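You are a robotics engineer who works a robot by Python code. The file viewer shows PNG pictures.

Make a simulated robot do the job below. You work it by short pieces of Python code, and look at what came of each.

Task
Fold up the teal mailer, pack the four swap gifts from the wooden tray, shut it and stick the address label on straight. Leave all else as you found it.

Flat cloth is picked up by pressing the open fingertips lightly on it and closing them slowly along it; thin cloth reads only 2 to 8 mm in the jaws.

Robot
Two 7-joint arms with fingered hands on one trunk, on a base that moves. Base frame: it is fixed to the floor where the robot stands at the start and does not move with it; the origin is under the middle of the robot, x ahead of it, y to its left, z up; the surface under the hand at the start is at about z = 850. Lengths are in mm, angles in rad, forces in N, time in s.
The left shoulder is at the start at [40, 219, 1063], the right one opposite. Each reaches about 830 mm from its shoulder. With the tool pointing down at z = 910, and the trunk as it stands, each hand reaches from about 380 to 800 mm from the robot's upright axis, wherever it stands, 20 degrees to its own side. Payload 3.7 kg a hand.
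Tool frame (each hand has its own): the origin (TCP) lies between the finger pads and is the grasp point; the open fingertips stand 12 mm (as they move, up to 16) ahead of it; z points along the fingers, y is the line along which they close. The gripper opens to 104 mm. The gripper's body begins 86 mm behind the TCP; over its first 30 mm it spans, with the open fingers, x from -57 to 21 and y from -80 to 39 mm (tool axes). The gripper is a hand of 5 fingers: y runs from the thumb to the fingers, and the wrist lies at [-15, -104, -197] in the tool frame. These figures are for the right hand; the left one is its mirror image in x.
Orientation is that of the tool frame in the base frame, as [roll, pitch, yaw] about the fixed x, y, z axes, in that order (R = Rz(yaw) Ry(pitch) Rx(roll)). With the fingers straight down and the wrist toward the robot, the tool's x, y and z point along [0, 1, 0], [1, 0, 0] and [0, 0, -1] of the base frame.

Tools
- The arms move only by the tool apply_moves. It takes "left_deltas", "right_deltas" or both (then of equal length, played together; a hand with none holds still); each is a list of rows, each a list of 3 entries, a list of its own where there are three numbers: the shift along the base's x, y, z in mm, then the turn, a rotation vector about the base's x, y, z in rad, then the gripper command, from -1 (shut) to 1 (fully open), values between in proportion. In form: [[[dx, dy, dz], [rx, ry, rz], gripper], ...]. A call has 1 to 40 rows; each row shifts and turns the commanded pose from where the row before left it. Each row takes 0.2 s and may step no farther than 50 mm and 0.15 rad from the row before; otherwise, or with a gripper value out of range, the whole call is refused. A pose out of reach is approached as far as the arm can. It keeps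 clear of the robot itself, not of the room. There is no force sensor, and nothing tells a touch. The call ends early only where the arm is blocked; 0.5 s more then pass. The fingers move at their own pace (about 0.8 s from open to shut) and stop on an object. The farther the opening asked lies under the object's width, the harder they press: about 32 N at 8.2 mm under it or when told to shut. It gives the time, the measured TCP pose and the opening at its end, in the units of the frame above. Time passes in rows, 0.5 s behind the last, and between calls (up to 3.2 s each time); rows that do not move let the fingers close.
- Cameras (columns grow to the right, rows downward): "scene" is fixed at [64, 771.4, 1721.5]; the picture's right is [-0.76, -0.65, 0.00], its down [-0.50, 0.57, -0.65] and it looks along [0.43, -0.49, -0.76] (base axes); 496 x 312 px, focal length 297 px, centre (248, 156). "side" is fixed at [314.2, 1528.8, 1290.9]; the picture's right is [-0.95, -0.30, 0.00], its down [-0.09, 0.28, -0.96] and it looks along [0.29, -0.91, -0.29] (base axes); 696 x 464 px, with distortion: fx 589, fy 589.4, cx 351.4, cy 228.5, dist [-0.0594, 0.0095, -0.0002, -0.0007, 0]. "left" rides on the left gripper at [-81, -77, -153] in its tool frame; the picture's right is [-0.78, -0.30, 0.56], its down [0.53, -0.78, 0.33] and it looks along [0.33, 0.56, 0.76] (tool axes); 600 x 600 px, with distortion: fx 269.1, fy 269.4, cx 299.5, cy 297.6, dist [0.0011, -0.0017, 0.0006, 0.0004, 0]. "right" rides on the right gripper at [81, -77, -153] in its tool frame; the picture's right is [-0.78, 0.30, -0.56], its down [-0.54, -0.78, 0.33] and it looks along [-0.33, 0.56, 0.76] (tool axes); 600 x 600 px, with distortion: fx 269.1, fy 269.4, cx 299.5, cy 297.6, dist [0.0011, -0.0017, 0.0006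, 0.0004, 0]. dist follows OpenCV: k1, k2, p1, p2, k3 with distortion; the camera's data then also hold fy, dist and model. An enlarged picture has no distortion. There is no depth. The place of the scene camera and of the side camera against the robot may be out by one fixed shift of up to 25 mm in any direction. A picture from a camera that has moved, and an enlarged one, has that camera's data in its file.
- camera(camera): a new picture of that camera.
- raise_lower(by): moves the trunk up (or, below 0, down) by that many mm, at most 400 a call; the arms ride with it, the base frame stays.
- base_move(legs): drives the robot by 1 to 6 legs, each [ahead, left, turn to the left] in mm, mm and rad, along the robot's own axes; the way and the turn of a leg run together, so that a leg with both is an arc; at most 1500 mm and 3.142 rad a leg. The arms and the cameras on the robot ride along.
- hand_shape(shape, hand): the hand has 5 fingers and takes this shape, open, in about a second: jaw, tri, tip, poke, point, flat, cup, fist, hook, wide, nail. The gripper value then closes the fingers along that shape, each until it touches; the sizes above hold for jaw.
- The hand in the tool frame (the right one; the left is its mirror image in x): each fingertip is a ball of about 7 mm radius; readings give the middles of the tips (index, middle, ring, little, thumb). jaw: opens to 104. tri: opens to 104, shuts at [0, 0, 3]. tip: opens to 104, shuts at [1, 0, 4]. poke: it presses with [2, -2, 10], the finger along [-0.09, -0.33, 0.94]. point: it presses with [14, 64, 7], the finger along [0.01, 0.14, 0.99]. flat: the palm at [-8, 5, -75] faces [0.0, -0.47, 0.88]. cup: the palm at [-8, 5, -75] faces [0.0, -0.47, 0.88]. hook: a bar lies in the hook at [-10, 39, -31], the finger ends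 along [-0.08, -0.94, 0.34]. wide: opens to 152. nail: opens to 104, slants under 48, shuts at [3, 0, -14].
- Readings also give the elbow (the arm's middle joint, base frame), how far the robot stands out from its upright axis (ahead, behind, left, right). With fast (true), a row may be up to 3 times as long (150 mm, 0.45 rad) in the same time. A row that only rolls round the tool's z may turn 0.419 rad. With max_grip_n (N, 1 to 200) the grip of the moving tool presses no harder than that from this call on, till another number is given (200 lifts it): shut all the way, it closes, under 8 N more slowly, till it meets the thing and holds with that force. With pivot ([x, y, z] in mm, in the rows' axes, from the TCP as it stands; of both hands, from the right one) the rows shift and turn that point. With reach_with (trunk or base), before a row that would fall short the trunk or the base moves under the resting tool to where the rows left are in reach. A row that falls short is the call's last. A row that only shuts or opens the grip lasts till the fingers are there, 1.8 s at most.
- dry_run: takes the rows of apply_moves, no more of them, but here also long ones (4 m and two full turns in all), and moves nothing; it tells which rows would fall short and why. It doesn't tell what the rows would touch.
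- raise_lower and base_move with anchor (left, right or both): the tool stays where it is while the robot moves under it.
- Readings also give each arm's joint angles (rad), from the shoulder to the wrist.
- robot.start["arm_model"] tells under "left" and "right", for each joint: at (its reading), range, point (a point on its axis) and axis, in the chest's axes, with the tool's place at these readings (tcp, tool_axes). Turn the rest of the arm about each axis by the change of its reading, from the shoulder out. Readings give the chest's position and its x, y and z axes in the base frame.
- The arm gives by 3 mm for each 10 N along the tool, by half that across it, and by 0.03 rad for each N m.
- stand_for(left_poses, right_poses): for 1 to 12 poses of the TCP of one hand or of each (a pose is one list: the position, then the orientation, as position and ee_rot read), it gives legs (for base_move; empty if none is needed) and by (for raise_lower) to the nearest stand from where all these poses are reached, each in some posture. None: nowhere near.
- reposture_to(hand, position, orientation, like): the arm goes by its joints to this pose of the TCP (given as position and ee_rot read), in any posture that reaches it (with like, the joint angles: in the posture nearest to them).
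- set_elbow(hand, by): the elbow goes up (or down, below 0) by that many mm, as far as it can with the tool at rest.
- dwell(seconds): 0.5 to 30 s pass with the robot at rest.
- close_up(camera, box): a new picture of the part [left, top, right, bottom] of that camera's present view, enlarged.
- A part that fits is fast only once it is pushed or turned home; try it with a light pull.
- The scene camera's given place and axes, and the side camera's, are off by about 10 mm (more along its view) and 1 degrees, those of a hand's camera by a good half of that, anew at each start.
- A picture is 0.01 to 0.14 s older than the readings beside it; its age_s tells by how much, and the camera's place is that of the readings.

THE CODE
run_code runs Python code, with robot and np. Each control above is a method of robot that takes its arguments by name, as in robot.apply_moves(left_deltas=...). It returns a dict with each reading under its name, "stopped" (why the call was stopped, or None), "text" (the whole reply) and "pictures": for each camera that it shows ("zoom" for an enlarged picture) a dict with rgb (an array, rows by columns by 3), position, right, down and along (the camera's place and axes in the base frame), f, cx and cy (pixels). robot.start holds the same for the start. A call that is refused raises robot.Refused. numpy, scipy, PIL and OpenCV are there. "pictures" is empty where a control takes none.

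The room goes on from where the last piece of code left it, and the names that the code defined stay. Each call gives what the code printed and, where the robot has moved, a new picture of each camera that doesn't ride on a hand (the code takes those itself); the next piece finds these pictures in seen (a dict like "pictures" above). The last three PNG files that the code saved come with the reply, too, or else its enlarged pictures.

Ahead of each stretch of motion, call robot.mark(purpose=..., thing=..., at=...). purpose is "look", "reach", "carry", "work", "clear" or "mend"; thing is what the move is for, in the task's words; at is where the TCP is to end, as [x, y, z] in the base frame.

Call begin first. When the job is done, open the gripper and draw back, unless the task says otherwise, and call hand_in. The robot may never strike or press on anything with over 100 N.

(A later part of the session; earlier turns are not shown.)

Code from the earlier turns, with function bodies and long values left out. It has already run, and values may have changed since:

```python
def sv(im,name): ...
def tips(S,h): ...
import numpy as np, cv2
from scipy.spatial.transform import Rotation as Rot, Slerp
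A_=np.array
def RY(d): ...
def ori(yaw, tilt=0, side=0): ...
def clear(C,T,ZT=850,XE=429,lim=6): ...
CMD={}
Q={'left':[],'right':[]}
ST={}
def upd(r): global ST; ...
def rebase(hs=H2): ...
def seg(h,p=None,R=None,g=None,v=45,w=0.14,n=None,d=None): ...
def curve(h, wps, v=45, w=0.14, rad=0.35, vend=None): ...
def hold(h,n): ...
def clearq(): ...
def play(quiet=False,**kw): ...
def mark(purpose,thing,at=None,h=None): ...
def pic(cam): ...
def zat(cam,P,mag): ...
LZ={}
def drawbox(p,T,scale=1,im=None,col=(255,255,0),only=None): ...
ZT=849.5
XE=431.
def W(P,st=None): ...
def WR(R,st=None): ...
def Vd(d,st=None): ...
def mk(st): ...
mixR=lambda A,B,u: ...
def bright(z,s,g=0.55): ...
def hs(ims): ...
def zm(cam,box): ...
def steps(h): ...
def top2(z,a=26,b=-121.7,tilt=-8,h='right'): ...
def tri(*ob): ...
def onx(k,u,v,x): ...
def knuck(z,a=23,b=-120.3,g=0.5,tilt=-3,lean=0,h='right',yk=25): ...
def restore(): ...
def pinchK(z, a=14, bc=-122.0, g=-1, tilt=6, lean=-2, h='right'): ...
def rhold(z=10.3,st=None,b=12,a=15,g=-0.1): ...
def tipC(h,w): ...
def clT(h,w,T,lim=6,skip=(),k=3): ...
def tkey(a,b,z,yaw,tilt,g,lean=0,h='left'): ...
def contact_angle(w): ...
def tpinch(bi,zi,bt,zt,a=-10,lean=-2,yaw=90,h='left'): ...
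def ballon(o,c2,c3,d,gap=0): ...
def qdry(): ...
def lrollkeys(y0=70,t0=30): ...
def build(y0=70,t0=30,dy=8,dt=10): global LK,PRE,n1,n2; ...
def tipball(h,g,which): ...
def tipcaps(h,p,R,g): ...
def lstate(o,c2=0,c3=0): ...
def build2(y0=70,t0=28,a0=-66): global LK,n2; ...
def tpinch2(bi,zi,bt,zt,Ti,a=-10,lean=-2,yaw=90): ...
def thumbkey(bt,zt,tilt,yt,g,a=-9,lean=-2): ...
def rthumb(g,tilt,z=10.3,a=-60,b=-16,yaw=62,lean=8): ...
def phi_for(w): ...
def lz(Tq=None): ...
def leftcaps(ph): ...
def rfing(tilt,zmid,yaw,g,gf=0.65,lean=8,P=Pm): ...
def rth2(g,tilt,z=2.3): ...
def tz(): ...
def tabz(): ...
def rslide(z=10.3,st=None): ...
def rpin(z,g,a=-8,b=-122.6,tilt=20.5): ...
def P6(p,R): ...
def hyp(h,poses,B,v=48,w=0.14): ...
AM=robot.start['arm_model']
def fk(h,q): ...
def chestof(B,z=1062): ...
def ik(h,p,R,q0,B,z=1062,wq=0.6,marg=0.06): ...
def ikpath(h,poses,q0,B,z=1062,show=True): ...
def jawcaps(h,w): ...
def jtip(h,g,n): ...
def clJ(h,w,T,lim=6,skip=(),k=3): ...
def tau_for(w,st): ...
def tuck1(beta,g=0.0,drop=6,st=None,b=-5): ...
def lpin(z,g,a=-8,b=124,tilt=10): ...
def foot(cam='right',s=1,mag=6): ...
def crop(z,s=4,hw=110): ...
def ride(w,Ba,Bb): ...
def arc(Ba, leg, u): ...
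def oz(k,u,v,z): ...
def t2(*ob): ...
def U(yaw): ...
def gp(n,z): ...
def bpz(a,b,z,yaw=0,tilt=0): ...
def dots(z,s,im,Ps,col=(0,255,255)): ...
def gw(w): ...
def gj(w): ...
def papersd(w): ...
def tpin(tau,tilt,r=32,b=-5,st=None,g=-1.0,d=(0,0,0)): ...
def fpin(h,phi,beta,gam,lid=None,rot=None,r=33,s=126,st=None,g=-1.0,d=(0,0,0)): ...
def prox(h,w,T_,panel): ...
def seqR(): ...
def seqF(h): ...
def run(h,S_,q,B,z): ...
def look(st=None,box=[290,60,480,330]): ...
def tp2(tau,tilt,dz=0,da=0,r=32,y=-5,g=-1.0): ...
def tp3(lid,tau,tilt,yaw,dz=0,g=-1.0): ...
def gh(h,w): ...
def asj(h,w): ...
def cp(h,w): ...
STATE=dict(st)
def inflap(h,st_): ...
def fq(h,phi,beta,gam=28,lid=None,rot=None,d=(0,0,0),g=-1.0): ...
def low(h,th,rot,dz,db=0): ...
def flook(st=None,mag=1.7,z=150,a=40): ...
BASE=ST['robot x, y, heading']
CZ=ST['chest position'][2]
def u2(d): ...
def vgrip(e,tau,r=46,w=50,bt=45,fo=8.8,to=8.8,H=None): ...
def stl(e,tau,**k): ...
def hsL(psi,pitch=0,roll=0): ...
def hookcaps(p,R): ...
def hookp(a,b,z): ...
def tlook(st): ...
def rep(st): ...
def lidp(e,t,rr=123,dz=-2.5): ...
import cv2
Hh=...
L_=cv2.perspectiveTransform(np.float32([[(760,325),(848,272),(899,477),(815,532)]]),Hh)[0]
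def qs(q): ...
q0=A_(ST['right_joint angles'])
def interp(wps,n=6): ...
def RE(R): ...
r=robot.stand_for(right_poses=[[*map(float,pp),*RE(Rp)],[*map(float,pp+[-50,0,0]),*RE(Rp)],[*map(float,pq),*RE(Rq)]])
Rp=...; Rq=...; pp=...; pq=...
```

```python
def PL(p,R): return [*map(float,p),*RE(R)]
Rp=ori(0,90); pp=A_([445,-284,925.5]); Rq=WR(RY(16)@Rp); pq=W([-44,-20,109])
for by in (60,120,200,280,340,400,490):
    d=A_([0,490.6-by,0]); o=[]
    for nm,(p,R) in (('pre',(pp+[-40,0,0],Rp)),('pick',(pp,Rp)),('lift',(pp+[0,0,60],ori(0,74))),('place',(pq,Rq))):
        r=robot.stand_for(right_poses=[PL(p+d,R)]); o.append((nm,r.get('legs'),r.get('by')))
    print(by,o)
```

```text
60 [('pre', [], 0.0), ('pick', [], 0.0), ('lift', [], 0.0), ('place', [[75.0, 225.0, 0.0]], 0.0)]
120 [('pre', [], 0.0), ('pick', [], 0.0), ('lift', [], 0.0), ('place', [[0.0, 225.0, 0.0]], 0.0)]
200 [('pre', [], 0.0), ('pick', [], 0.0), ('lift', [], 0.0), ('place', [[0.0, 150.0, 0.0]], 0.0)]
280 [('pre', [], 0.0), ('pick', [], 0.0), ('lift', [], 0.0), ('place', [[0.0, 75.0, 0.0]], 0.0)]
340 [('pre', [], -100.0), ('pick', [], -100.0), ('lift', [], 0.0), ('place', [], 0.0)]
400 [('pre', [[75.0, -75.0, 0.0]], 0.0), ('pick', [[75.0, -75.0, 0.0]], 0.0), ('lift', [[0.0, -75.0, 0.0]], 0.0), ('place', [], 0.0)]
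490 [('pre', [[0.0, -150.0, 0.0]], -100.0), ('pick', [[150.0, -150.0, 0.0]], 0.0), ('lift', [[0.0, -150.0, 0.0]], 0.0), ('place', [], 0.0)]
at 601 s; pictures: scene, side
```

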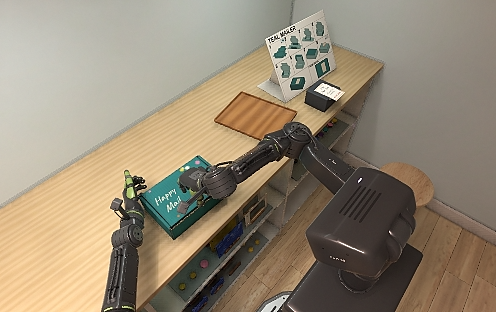

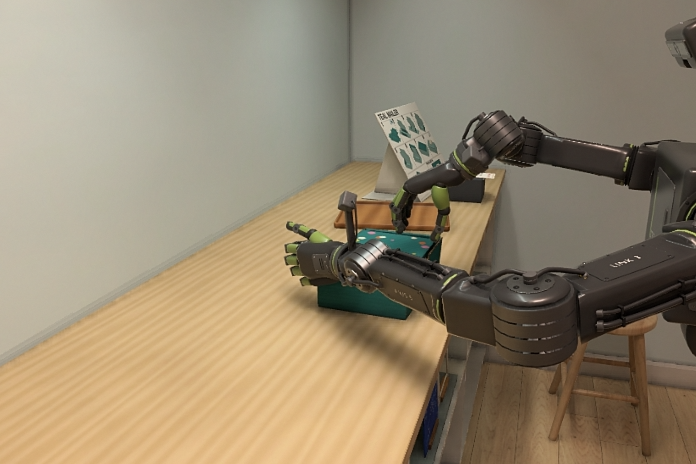

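```python
clearq(); T=mk(STATE); HT=A_(ST['left_fingertips'])
# left: unhook, swing out and up to a standby pose
pl,Rl,_=CMD['left']; RS=ori(-55,40); pS=A_([475,750,1005.])-RS@HT[1]
curve('left',[(pl+Vd([14,6,2]),Rl,1.0),(pl+Vd([14,70,22]),Rl,1.0),(pl+Vd([-50,150,62]),mixR(Rl,RS,0.45),1.0),(pS,RS,1.0)],v=34,w=0.115,vend=15)
# right: turn the hand forward while it swings to the right
DY=390
wps=[(A_([528,470,1005.]),ori(0,42),gw(40)),(A_([505,400,992.]),ori(0,78),gw(32)),(A_([462,290,950.]),ori(0,90),gw(30)),(A_([425,180,932.]),ori(0,90),gw(30)),(A_([398,-284+DY,928.]),ori(0,90),gw(30))]
curve('right',wps,v=40,w=0.125,vend=15)
print(len(Q['left']),len(Q['right']),steps('left'),steps('right'))
q=A_(ST['left_joint angles'])
for w_ in Q['left']:
    q,er=ik('left',w_[0],w_[1],q,BASE,CZ); C=hookcaps(w_[0],w_[1]); print('L',w_[0].round(),qs(q),round(er),[(round(float(a),1),b,c) for a,b,c in clear(C,T,ZT,XE,lim=25)][:2], round(min(min(c[1][2],c[2][2])-c[3] for c in C)))
q=A_(ST['right_joint angles'])
for w_ in Q['right']:
    ww=asj('right',w_); q,er=ik('right',w_[0],w_[1],q,BASE,CZ); print('R',w_[0].round(),qs(q),round(er),clJ('right',ww,T,lim=25,k=2))
print(qdry())
```

```text
18 19 (np.float64(32.81278094577241), np.float64(0.11102738663875826)) (np.float64(38.42116697439612), np.float64(0.12006614679498757))
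L [695. 579. 959.] [ 1.21  0.69 -1.19  1.28  1.89 -0.36  1.04] 0 [(10.8, 'little', 'back'), (11.6, 'little', 'beL')] 902
L [697. 610. 969.] [ 1.14  0.7  -1.02  1.25  1.88 -0.48  0.96] 0 [] 912
L [691. 635. 979.] [ 1.09  0.72 -0.88  1.25  1.86 -0.58  0.83] 0 [] 925
L [683. 648. 985.] [ 1.04  0.72 -0.77  1.26  1.83 -0.65  0.71] 0 [] 937
L [675. 660. 990.] [ 1.01  0.73 -0.67  1.27  1.81 -0.72  0.6 ] 0 [] 947
L [667. 672. 996.] [ 0.98  0.73 -0.58  1.28  1.79 -0.79  0.48] 0 [] 957
L [ 658.  684. 1002.] [ 0.96  0.73 -0.5   1.29  1.77 -0.85  0.37] 0 [] 968
L [ 648.  696. 1006.] [ 0.93  0.73 -0.43  1.31  1.76 -0.91  0.26] 0 [] 978
L [ 636.  706. 1008.] [ 0.9   0.74 -0.36  1.34  1.75 -0.96  0.16] 0 [] 986
L [ 620.  714. 1008.] [ 0.85  0.76 -0.29  1.4   1.75 -1.    0.07] 0 [] 992
L [ 600.  721. 1005.] [ 0.79  0.78 -0.22  1.47  1.75 -1.03 -0.02] 0 [] 995
L [ 578.  727. 1000.] [ 0.71  0.8  -0.15  1.55  1.75 -1.06 -0.1 ] 0 [] 996
L [557. 733. 996.] [ 0.63  0.82 -0.07  1.63  1.76 -1.09 -0.19] 0 [] 998
L [535. 739. 991.] [ 0.54  0.83  0.01  1.7   1.77 -1.12 -0.28] 0 [] 999
L [513. 745. 986.] [ 0.46  0.84  0.1   1.78  1.79 -1.15 -0.37] 0 [] 1000
L [491. 752. 982.] [ 0.37  0.85  0.19  1.84  1.81 -1.18 -0.47] 0 [] 1001
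L [470. 758. 977.] [ 0.28  0.85  0.28  1.91  1.83 -1.21 -0.56] 0 [] 1000
L [454. 762. 974.] [ 0.21  0.85  0.35  1.96  1.85 -1.23 -0.64] 0 [] 998
R [518. 510. 983.] [ 1.91  0.22 -1.67  1.82  0.99 -1.54  1.67] 0 []
R [520. 500. 989.] [ 2.    0.25 -1.78  1.92  0.91 -1.49  1.79] 0 []
R [523. 490. 994.] [ 2.02  0.27 -1.84  2.    0.77 -1.5   1.87] 0 []
R [525. 480. 999.] [ 2.01  0.3  -1.88  2.08  0.62 -1.54  1.92] 0 []
R [ 525.  468. 1002.] [ 1.97  0.33 -1.91  2.14  0.44 -1.61  1.96] 0 []
R [ 523.  456. 1002.] [ 1.89  0.37 -1.93  2.2   0.23 -1.7   1.95] 0 []
R [ 519.  443. 1000.] [ 1.61  0.46 -1.77  2.25 -0.1  -1.78  1.73] 0 []
R [515. 430. 997.] [ 1.22  0.52 -1.51  2.27 -0.49 -1.68  1.44] 0 []
R [510. 416. 995.] [ 0.93  0.55 -1.32  2.27 -0.77 -1.49  1.34] 0 []
R [503. 397. 990.] [ 0.76  0.61 -1.25  2.26 -1.   -1.35  1.4 ] 0 []
R [491. 365. 979.] [ 0.63  0.72 -1.2   2.26 -1.2  -1.27  1.54] 0 [(21.3, 'thumbD', 'front'), (21.6, 'thumb', 'outR')]
R [478. 331. 966.] [ 0.51  0.83 -1.15  2.25 -1.36 -1.24  1.71] 0 []
R [465. 297. 954.] [ 0.4   0.93 -1.1   2.23 -1.5  -1.24  1.88] 0 []
R [453. 262. 946.] [ 0.3   1.04 -1.04  2.22 -1.58 -1.27  2.02] 0 []
R [440. 226. 940.] [ 0.2   1.15 -0.98  2.21 -1.61 -1.3   2.16] 0 []
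R [428. 190. 934.] [ 0.09  1.26 -0.91  2.19 -1.64 -1.36  2.29] 0 []
R [415. 154. 931.] [-0.03  1.37 -0.84  2.16 -1.65 -1.44  2.42] 0 []
R [404. 123. 929.] [-0.14  1.46 -0.79  2.12 -1.65 -1.52  2.53] 0 []
R [398. 106. 928.] [-0.2   1.51 -0.77  2.1  -1.64 -1.57  2.59] 0 []
every row is in reach
at 601 s; pictures: scene, side
```

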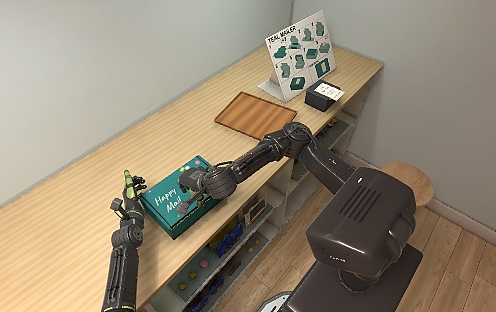

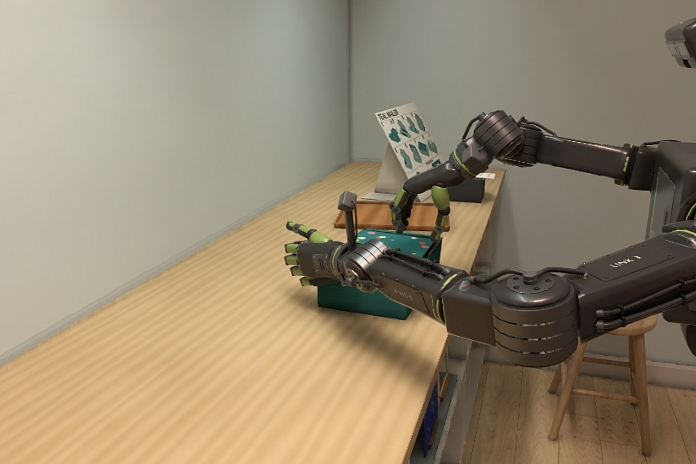

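```python
mark('reach','address label',h='right'); play()
print(ST['right_joint angles'],ST['left_joint angles'])
zs=zm('scene',[125,140,245,250]); LZ['s']=(zs,2.4); sv(drawbox(zs,mk(STATE),2.4,bright(zs,2.4,0.8)),'c.png')
z1=zm('side',[300,210,460,330]); LZ['z1']=(z1,1.7); sv(bright(z1,1.7,0.7),'a.png')
if ST['stopped'] is None and np.linalg.norm(A_(ST['right_position'])-CMD['right'][0])<6:
    robot.mark(purpose='reach',thing='address label',at=[398,-284,928])
    r=robot.base_move(legs=[[5,-390,0]]); upd(r); rebase(); print(r['text'][:300]); print(ST['robot x, y, heading'],ST['right_position'],ST['right_ee_rot'],ST['left_position'])
    pr=pic('right'); LZ['r']=(pr,1.5); pl=pic('left'); LZ['l']=(pl,1.5); sv(hs([bright(pl,1.5,0.8),bright(pr,1.5,0.8)]),'b.png')
```

```text
l at [453.4 760.  974.1] off [-0.4 -1.9  0.5] [ 0.1  0.1 -0.2] w 40.1 q [ 0.7  1.6 -0.7  2.   2.9 -0.6 -1.4] elb [66.9, 1030.2, 1078.8]
r at [400.1 106.  928.7] off [2.1 0.  0.7] [-0.1  0.1  0.3] w 30.6 q [ 1.2  1.5 -2.2  2.1 -1.6 -1.6  2.6] elb [60.2, -44.0, 1042.9]
t 606.7 stopped None chest [8.1, 492.2, 1065.0]
[1.166, 1.527, -2.159, 2.087, -1.604, -1.63, 2.601] [0.653, 1.632, -0.717, 1.967, 2.873, -0.597, -1.372]
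time_s: 609.6
left_position: [448.9, 365.2, 973.3]
left_ee_rot: [2.443, 0.001, 0.603]
left_gripper_width: 40.1
left_shape: hook
left_fingertips: [[-7.8, 32.6, -17.2], [10.5, 37.0, -10.0], [28.9, 31.0, -16.2], [46.9, 20.9, -29.8], [-49.0, 49.2, -41.9]]
left_joint angles: [0.653, 1.634, -0.717, 1.967,
[1.1, 99.7, -0.025] [394.4, -289.1, 928.1] [1.57, -0.001, 1.573] [448.9, 365.2, 973.3]
at 610 s; pictures: scene, side, c.png, a.png, b.png
```

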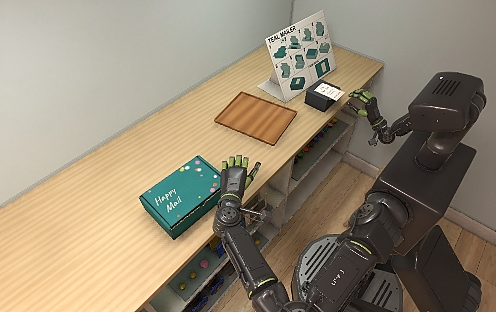

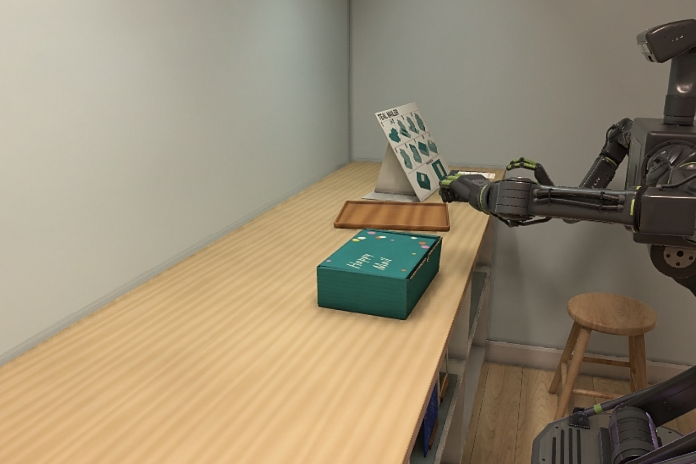

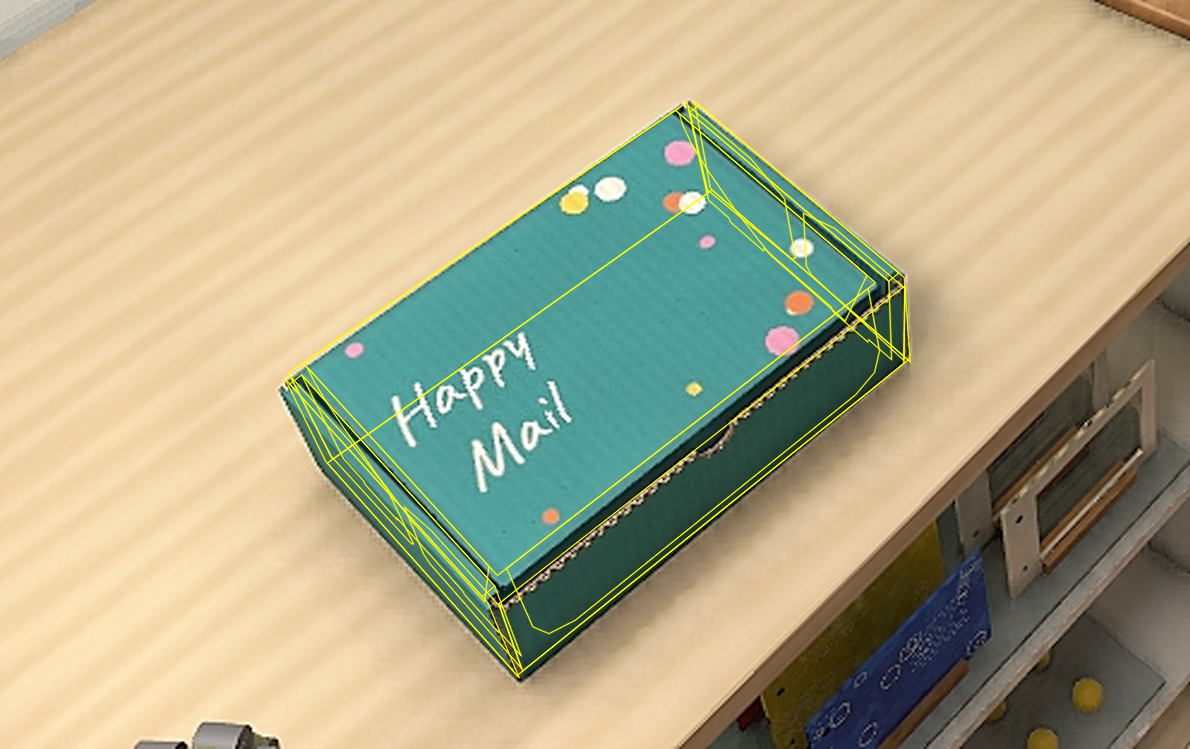

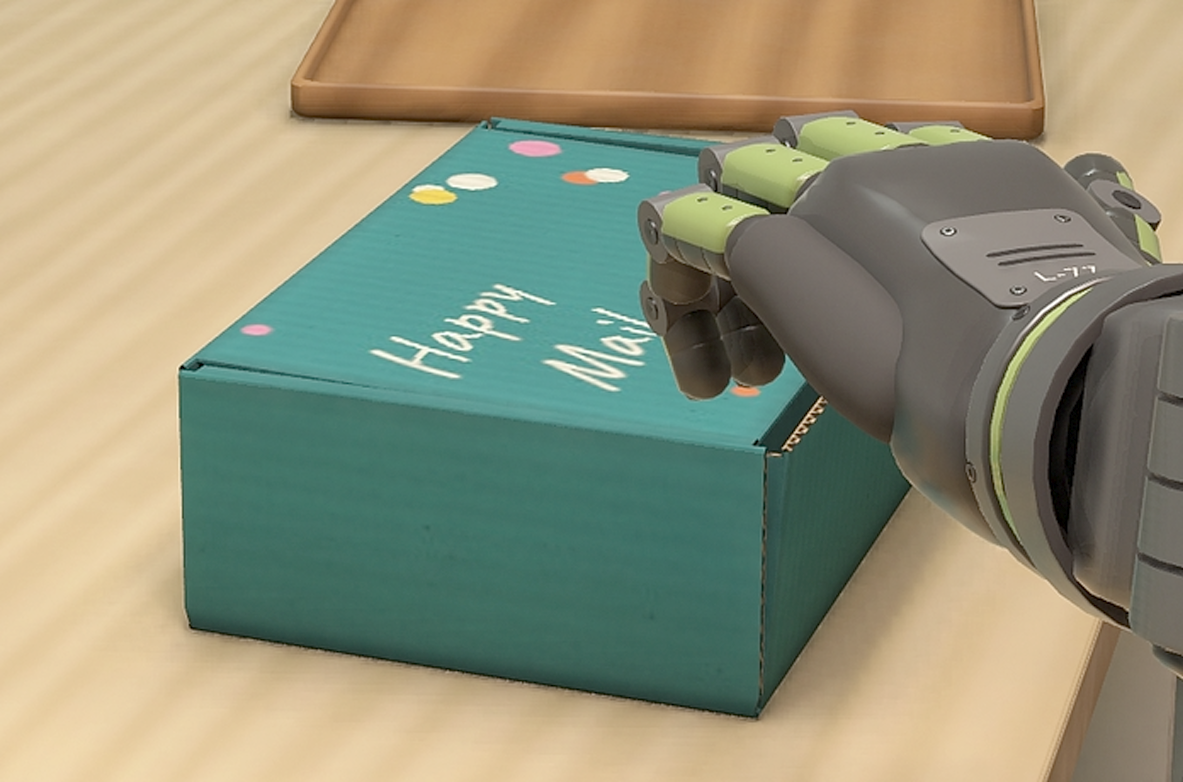

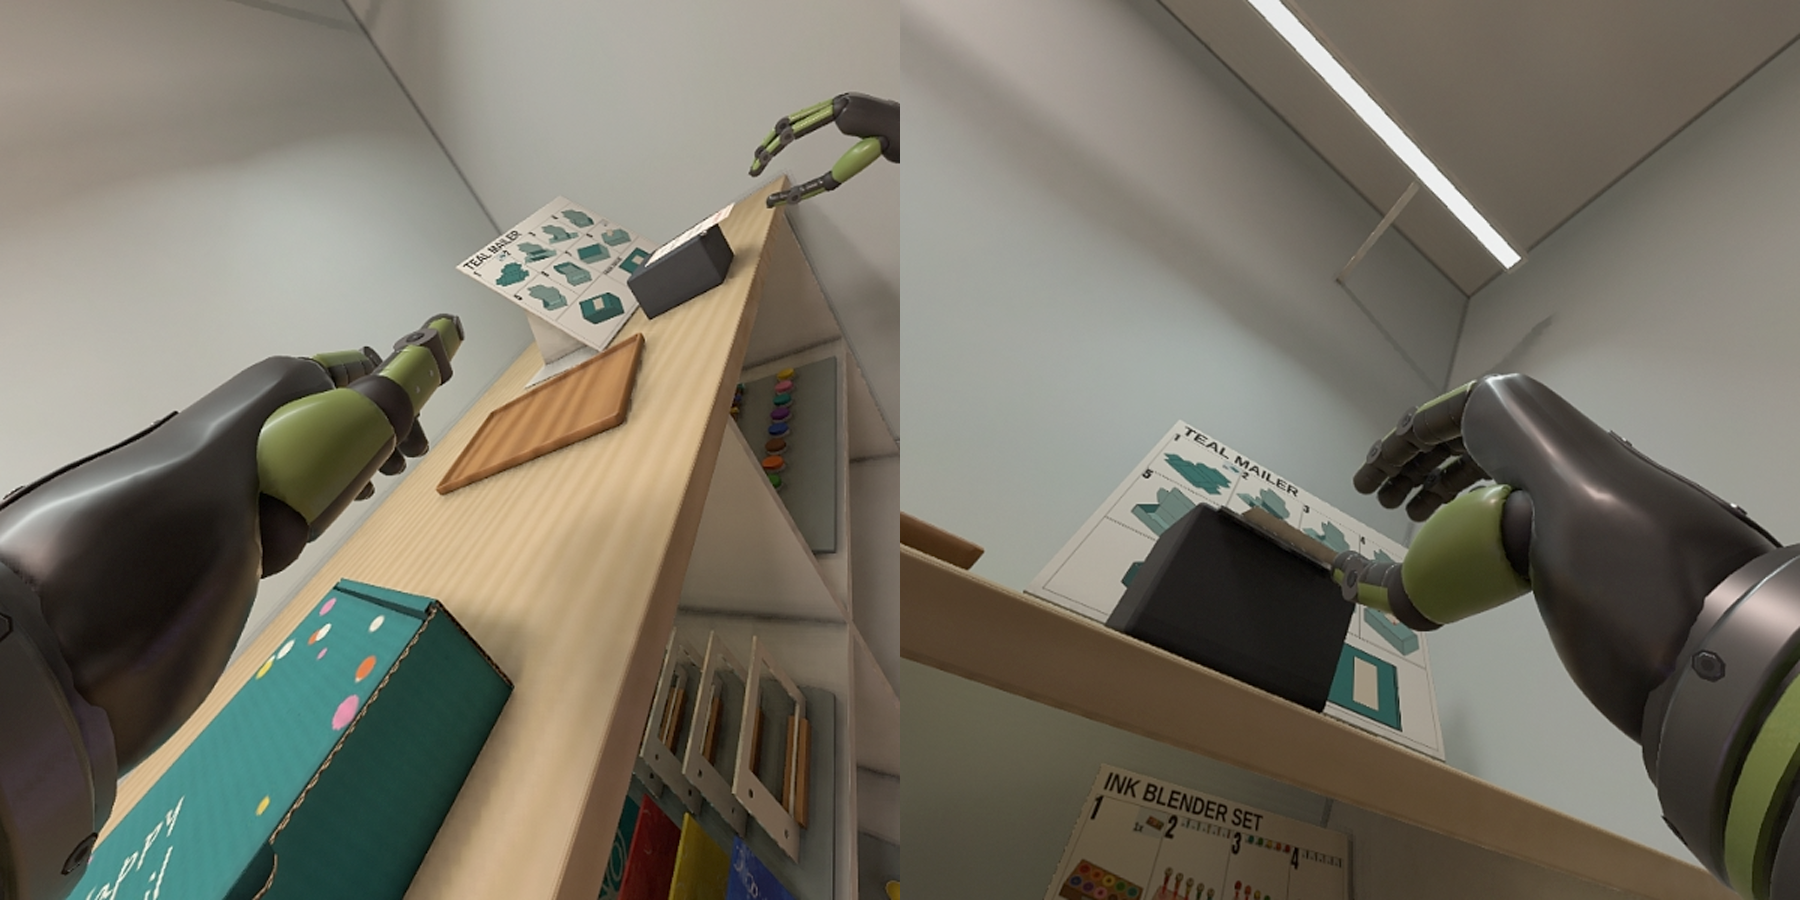

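```python
BASE=ST['robot x, y, heading']; CZ=ST['chest position'][2]
LP=A_([[551.2,-245.9,925.8],[552,-321.5,925.8],[437.4,-323.5,925.2],[436.3,-246.5,925.2]])
TP=tips(ST,'right'); print(TP)
def show(key,z,s,fn,Ps,g=0.8):
    LZ[key]=(z,s); im=dots(z,s,bright(z,s,g),Ps); sv(im,fn); return im
Ps=list(LP)+list(TP)
show('A',zm('scene',[305,75,385,125]),2.6,'a.png',Ps)
show('C',zat('left',[430,-285,925],5.5),1.6,'c.png',Ps)
show('R',zat('right',[425,-285,925],3.5),1.6,'b.png',Ps,0.55);
```

```text
[[ 398.3 -283.3  949.5]
 [ 398.4 -299.8  951.9]
 [ 394.6 -317.   950.7]
 [ 382.7 -331.9  952.2]
 [ 397.3 -289.1  905.2]]
at 610 s; pictures: a.png, c.png, b.png
```

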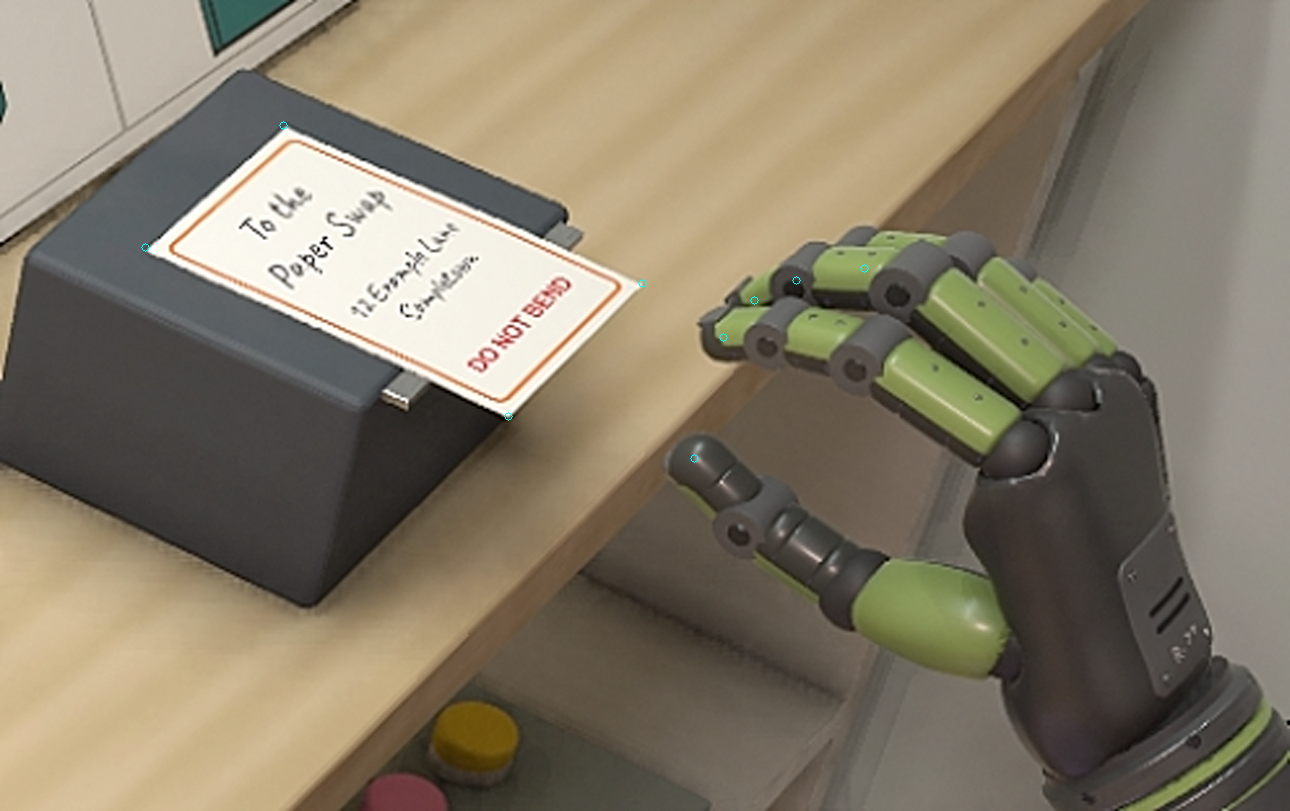

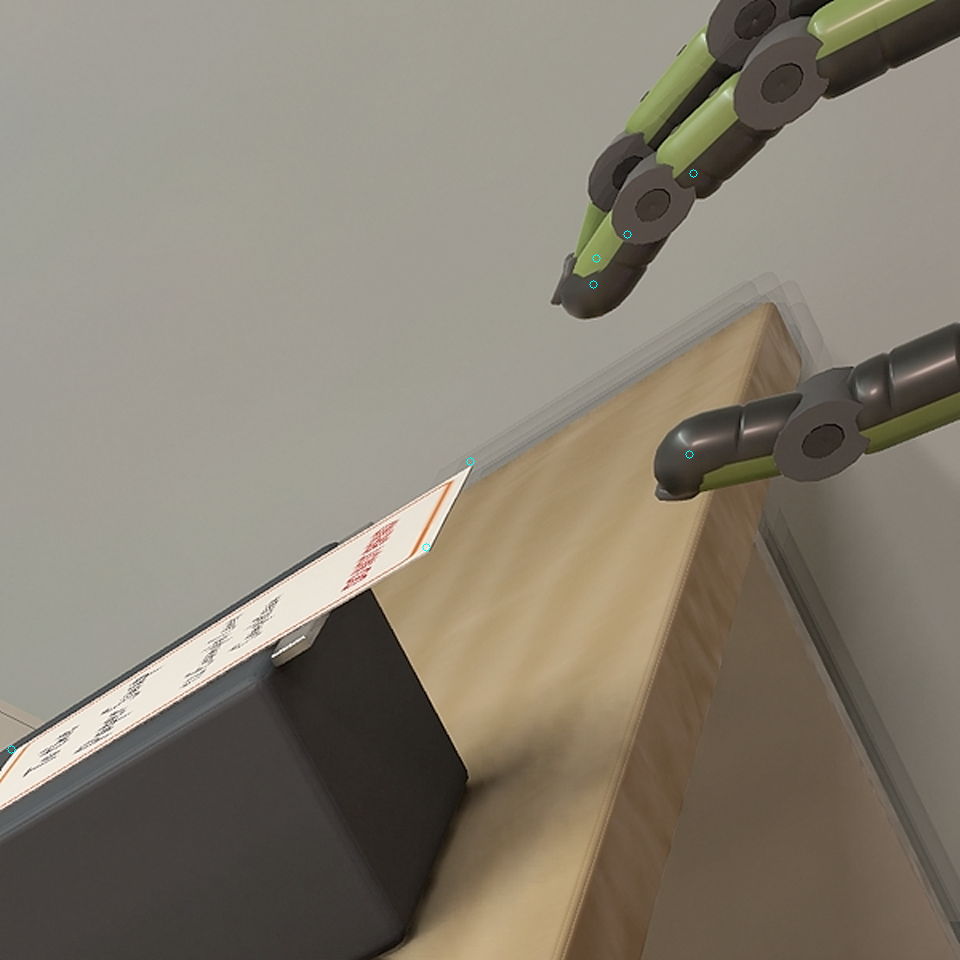

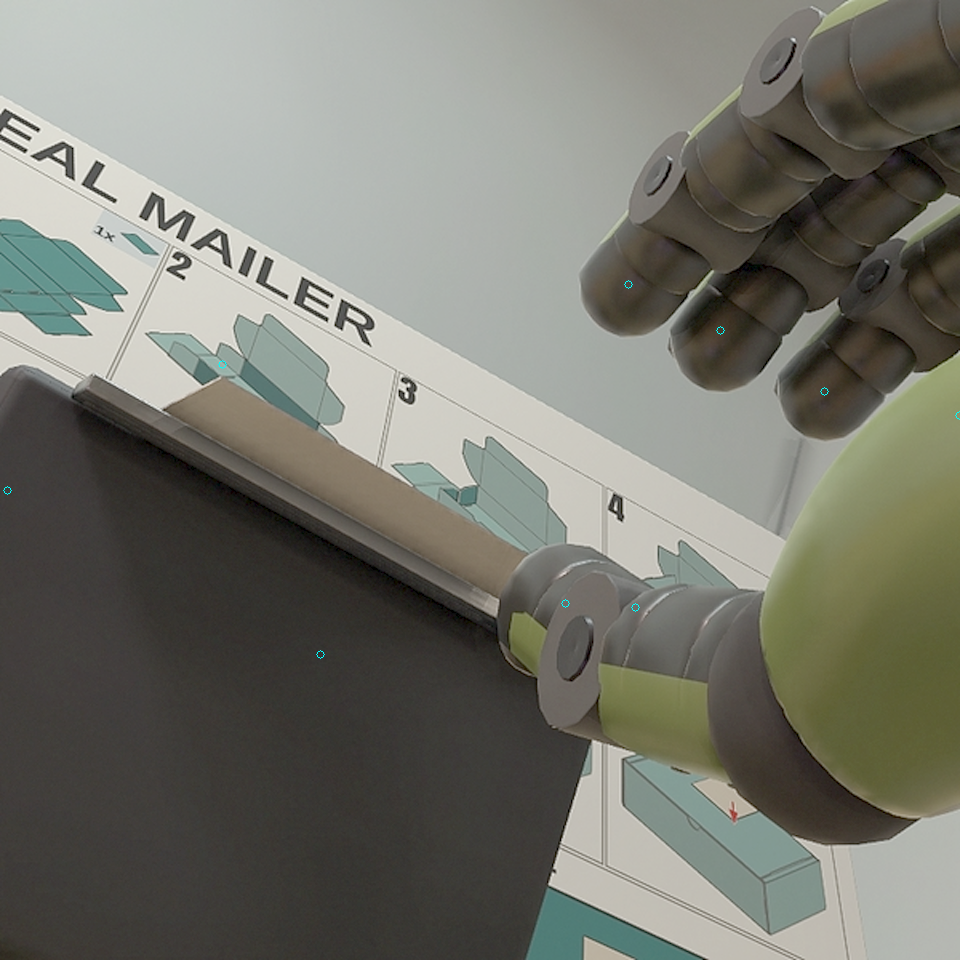

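```python
print(t2(('A',510,418),('C',429,552),('R',222,377)), t2(('C',429,552),('R',222,377)), t2(('A',510,418),('R',222,377)))
print(t2(('A',644,286),('C',472,466)))
print('bar',t2(('A',409,404),('C',305,646),('R',91,375)))
clearq(); h='right'
Rp=ori(-0.6,90); pp=A_([444.5,-281,924.6])
curve(h,[(pp+[-18,0,0.5],Rp,gw(22)),(pp,Rp,gw(18))],v=18,vend=7)
print(len(Q[h]),steps(h),qdry())
```

```text
(array([ 436.3, -247.6,  923.8]), 0.5) (array([ 436.5, -247.4,  923.7]), 0.1) (array([ 436.2, -247.6,  923.8]), 0.4)
(array([ 437.3, -324.6,  923.7]), 0.3)
bar (array([ 460.7, -235.5,  922.8]), 0.9)
4 (np.float64(15.437400856185455), np.float64(0.005916204015502062)) every row is in reach
at 610 s; pictures: scene, side
```

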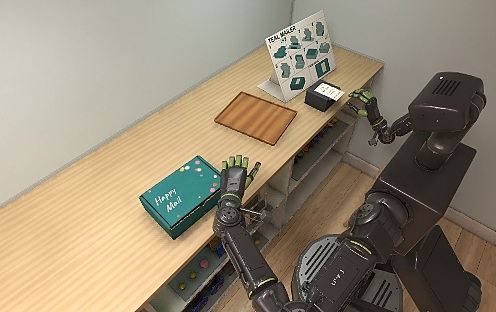

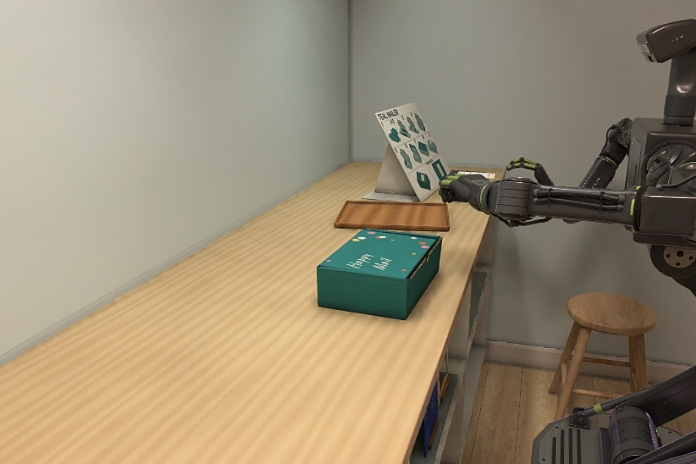

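```python
clearq(); pp=A_([444.5,-283.5,924.2])
curve(h,[(pp+[-18,0,0.5],Rp,gw(22)),(pp,Rp,gw(16))],v=18,vend=7)
mark('reach','address label',h='right'); play(max_grip_n=8)
TP=tips(ST,'right'); print(TP)
LP=A_([[551.2,-246.7,924.5],[552,-322.5,924.5],[437.3,-324.4,923.8],[436.4,-247.5,923.8]]); Ps=list(LP)+list(TP)
def lab3(P=[460,-285,925]):
    Ps=list(LP)+list(tips(ST,'right'))
    show('A',zm('scene',[300,70,380,120]),2.6,'a.png',Ps)
    show('C',zat('left',P,4.5),1.6,'c.png',Ps)
    show('R',zat('right',P,3.0),1.6,'b.png',Ps,0.55)
lab3()
```

```text
l at [448.9 366.3 973.2] off [ 0.   1.1 -0.1] [ 0.  -0.   0.2] w 40.1 q [ 0.7  1.6 -0.7  2.   2.9 -0.6 -1.4] elb [65.3, 634.2, 1081.0]
r at [ 446.3 -281.5  925. ] off [1.8 2.  0.8] [-0.1  0.1  0.2] w 17.8 q [ 1.2  1.4 -2.1  2.  -1.5 -1.6  2.6] elb [93.7, -434.3, 1029.1]
t 611.0 stopped None chest [5.0, 99.0, 1065.0]
[[ 450.4 -276.   939.2]
 [ 449.8 -292.6  940.2]
 [ 446.2 -309.6  941.2]
 [ 434.7 -324.4  941.9]
 [ 448.9 -281.   910.7]]
at 611 s; pictures: scene, side, a.png, c.png, b.png
```

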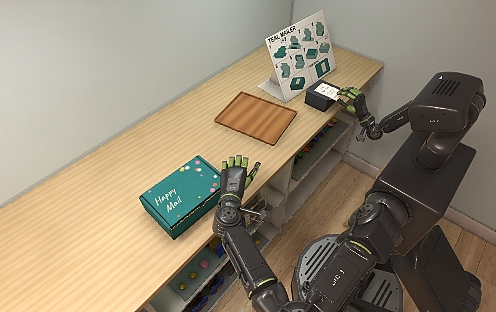

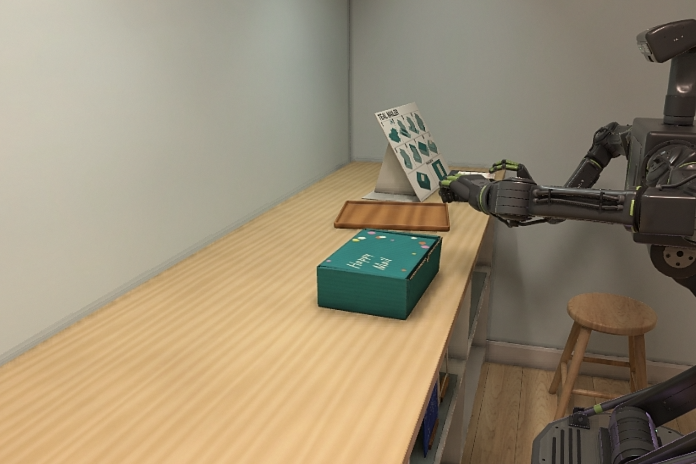

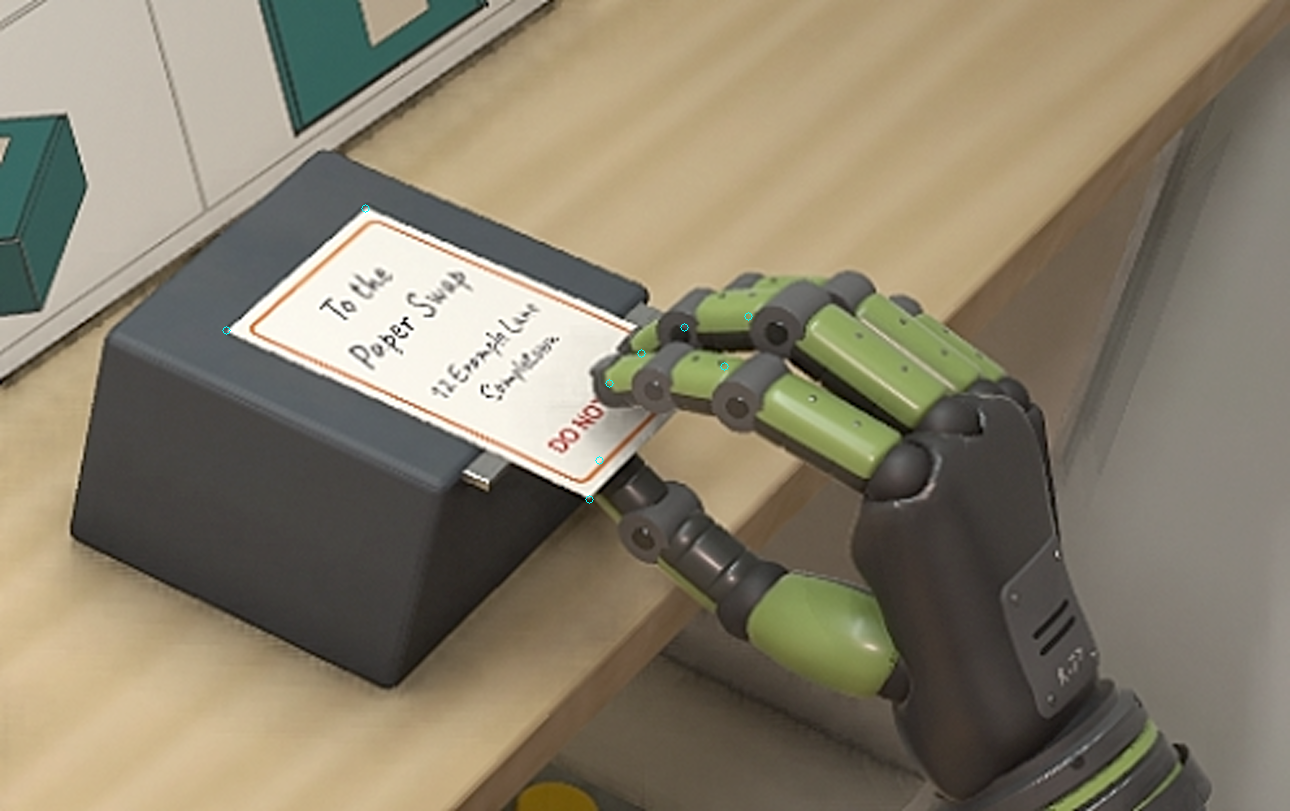

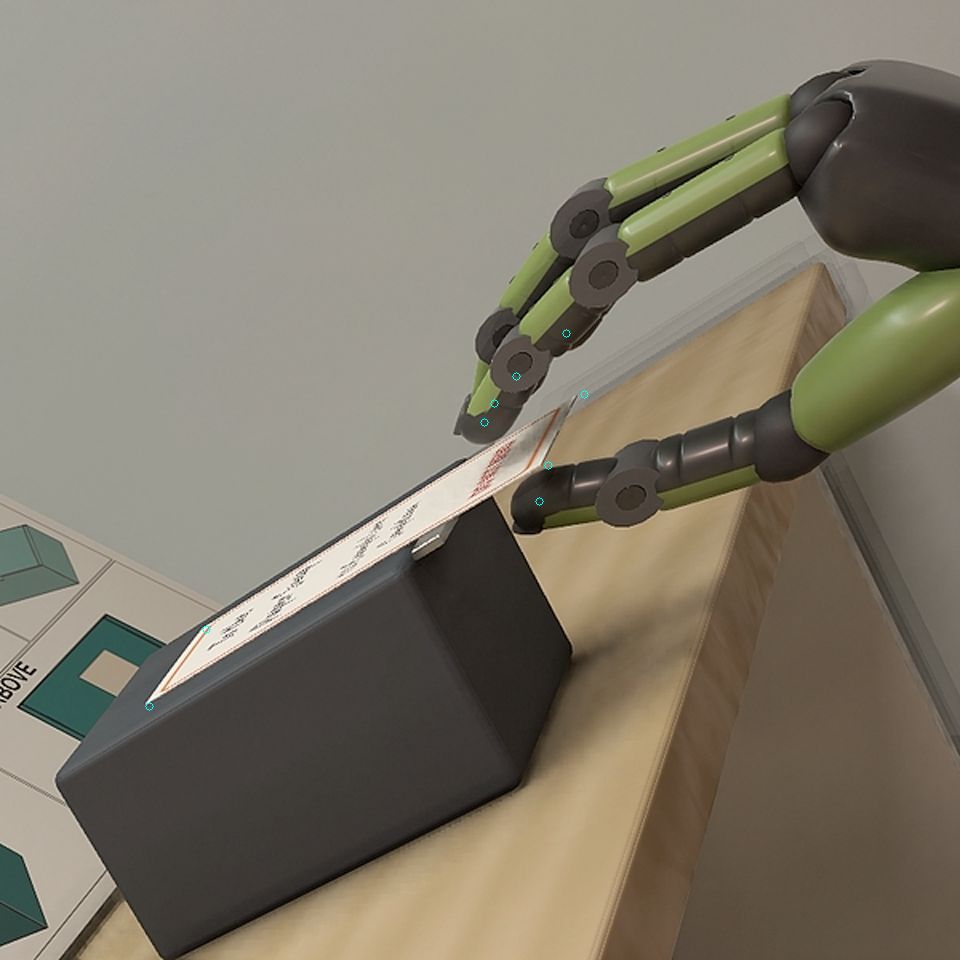

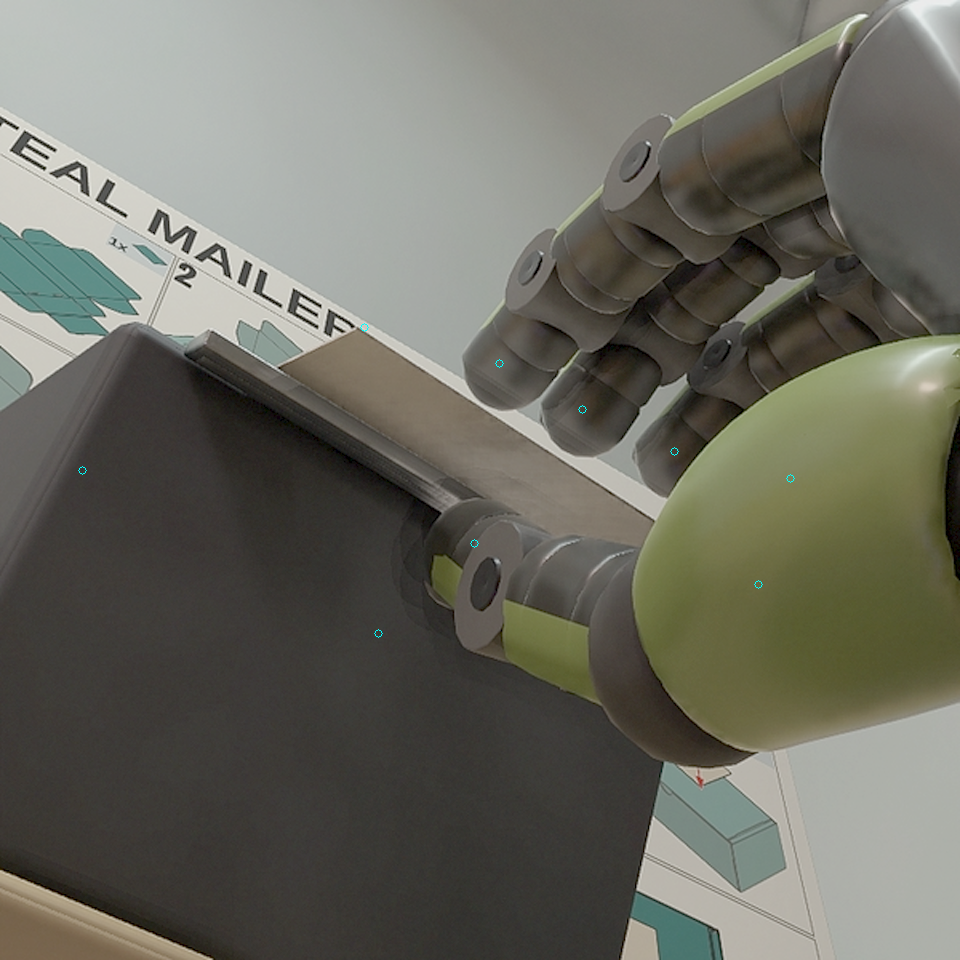

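```python
clearq(); p,R,g=CMD['right']
seg('right',p+[0,0,-0.6],R,-1.0,n=2); hold('right',2)
mark('reach','address label',h='right'); play(max_grip_n=8)
print(tips(ST,'right'),ST['right_fingertips'])
lab3()
```

```text
l at [448.8 366.3 973.3] off [-0.1  1.1  0. ] [ 0.  -0.   0.2] w 40.1 q [ 0.7  1.6 -0.7  2.   2.9 -0.6 -1.4] elb [65.7, 634.3, 1079.5]
r at [ 443.5 -283.8  925.2] off [-1.  -0.3  1.6] [-0.2  0.1  0.3] w 0.2 q [ 1.2  1.4 -2.1  2.  -1.5 -1.6  2.6] elb [95.1, -434.9, 1026.3]
t 613.8 stopped None chest [4.9, 99.0, 1065.0]
[[ 447.2 -277.9  931.5]
 [ 447.4 -294.6  932.1]
 [ 444.  -311.9  931.9]
 [ 431.  -325.9  929.3]
 [ 446.6 -283.6  920.6]] [[5.9, 6.3, 3.7], [-10.8, 6.9, 3.9], [-28.1, 6.6, 0.6], [-42.2, 4.0, -12.3], [0.2, -4.6, 3.1]]
at 614 s; pictures: scene, side, a.png, c.png, b.png
```

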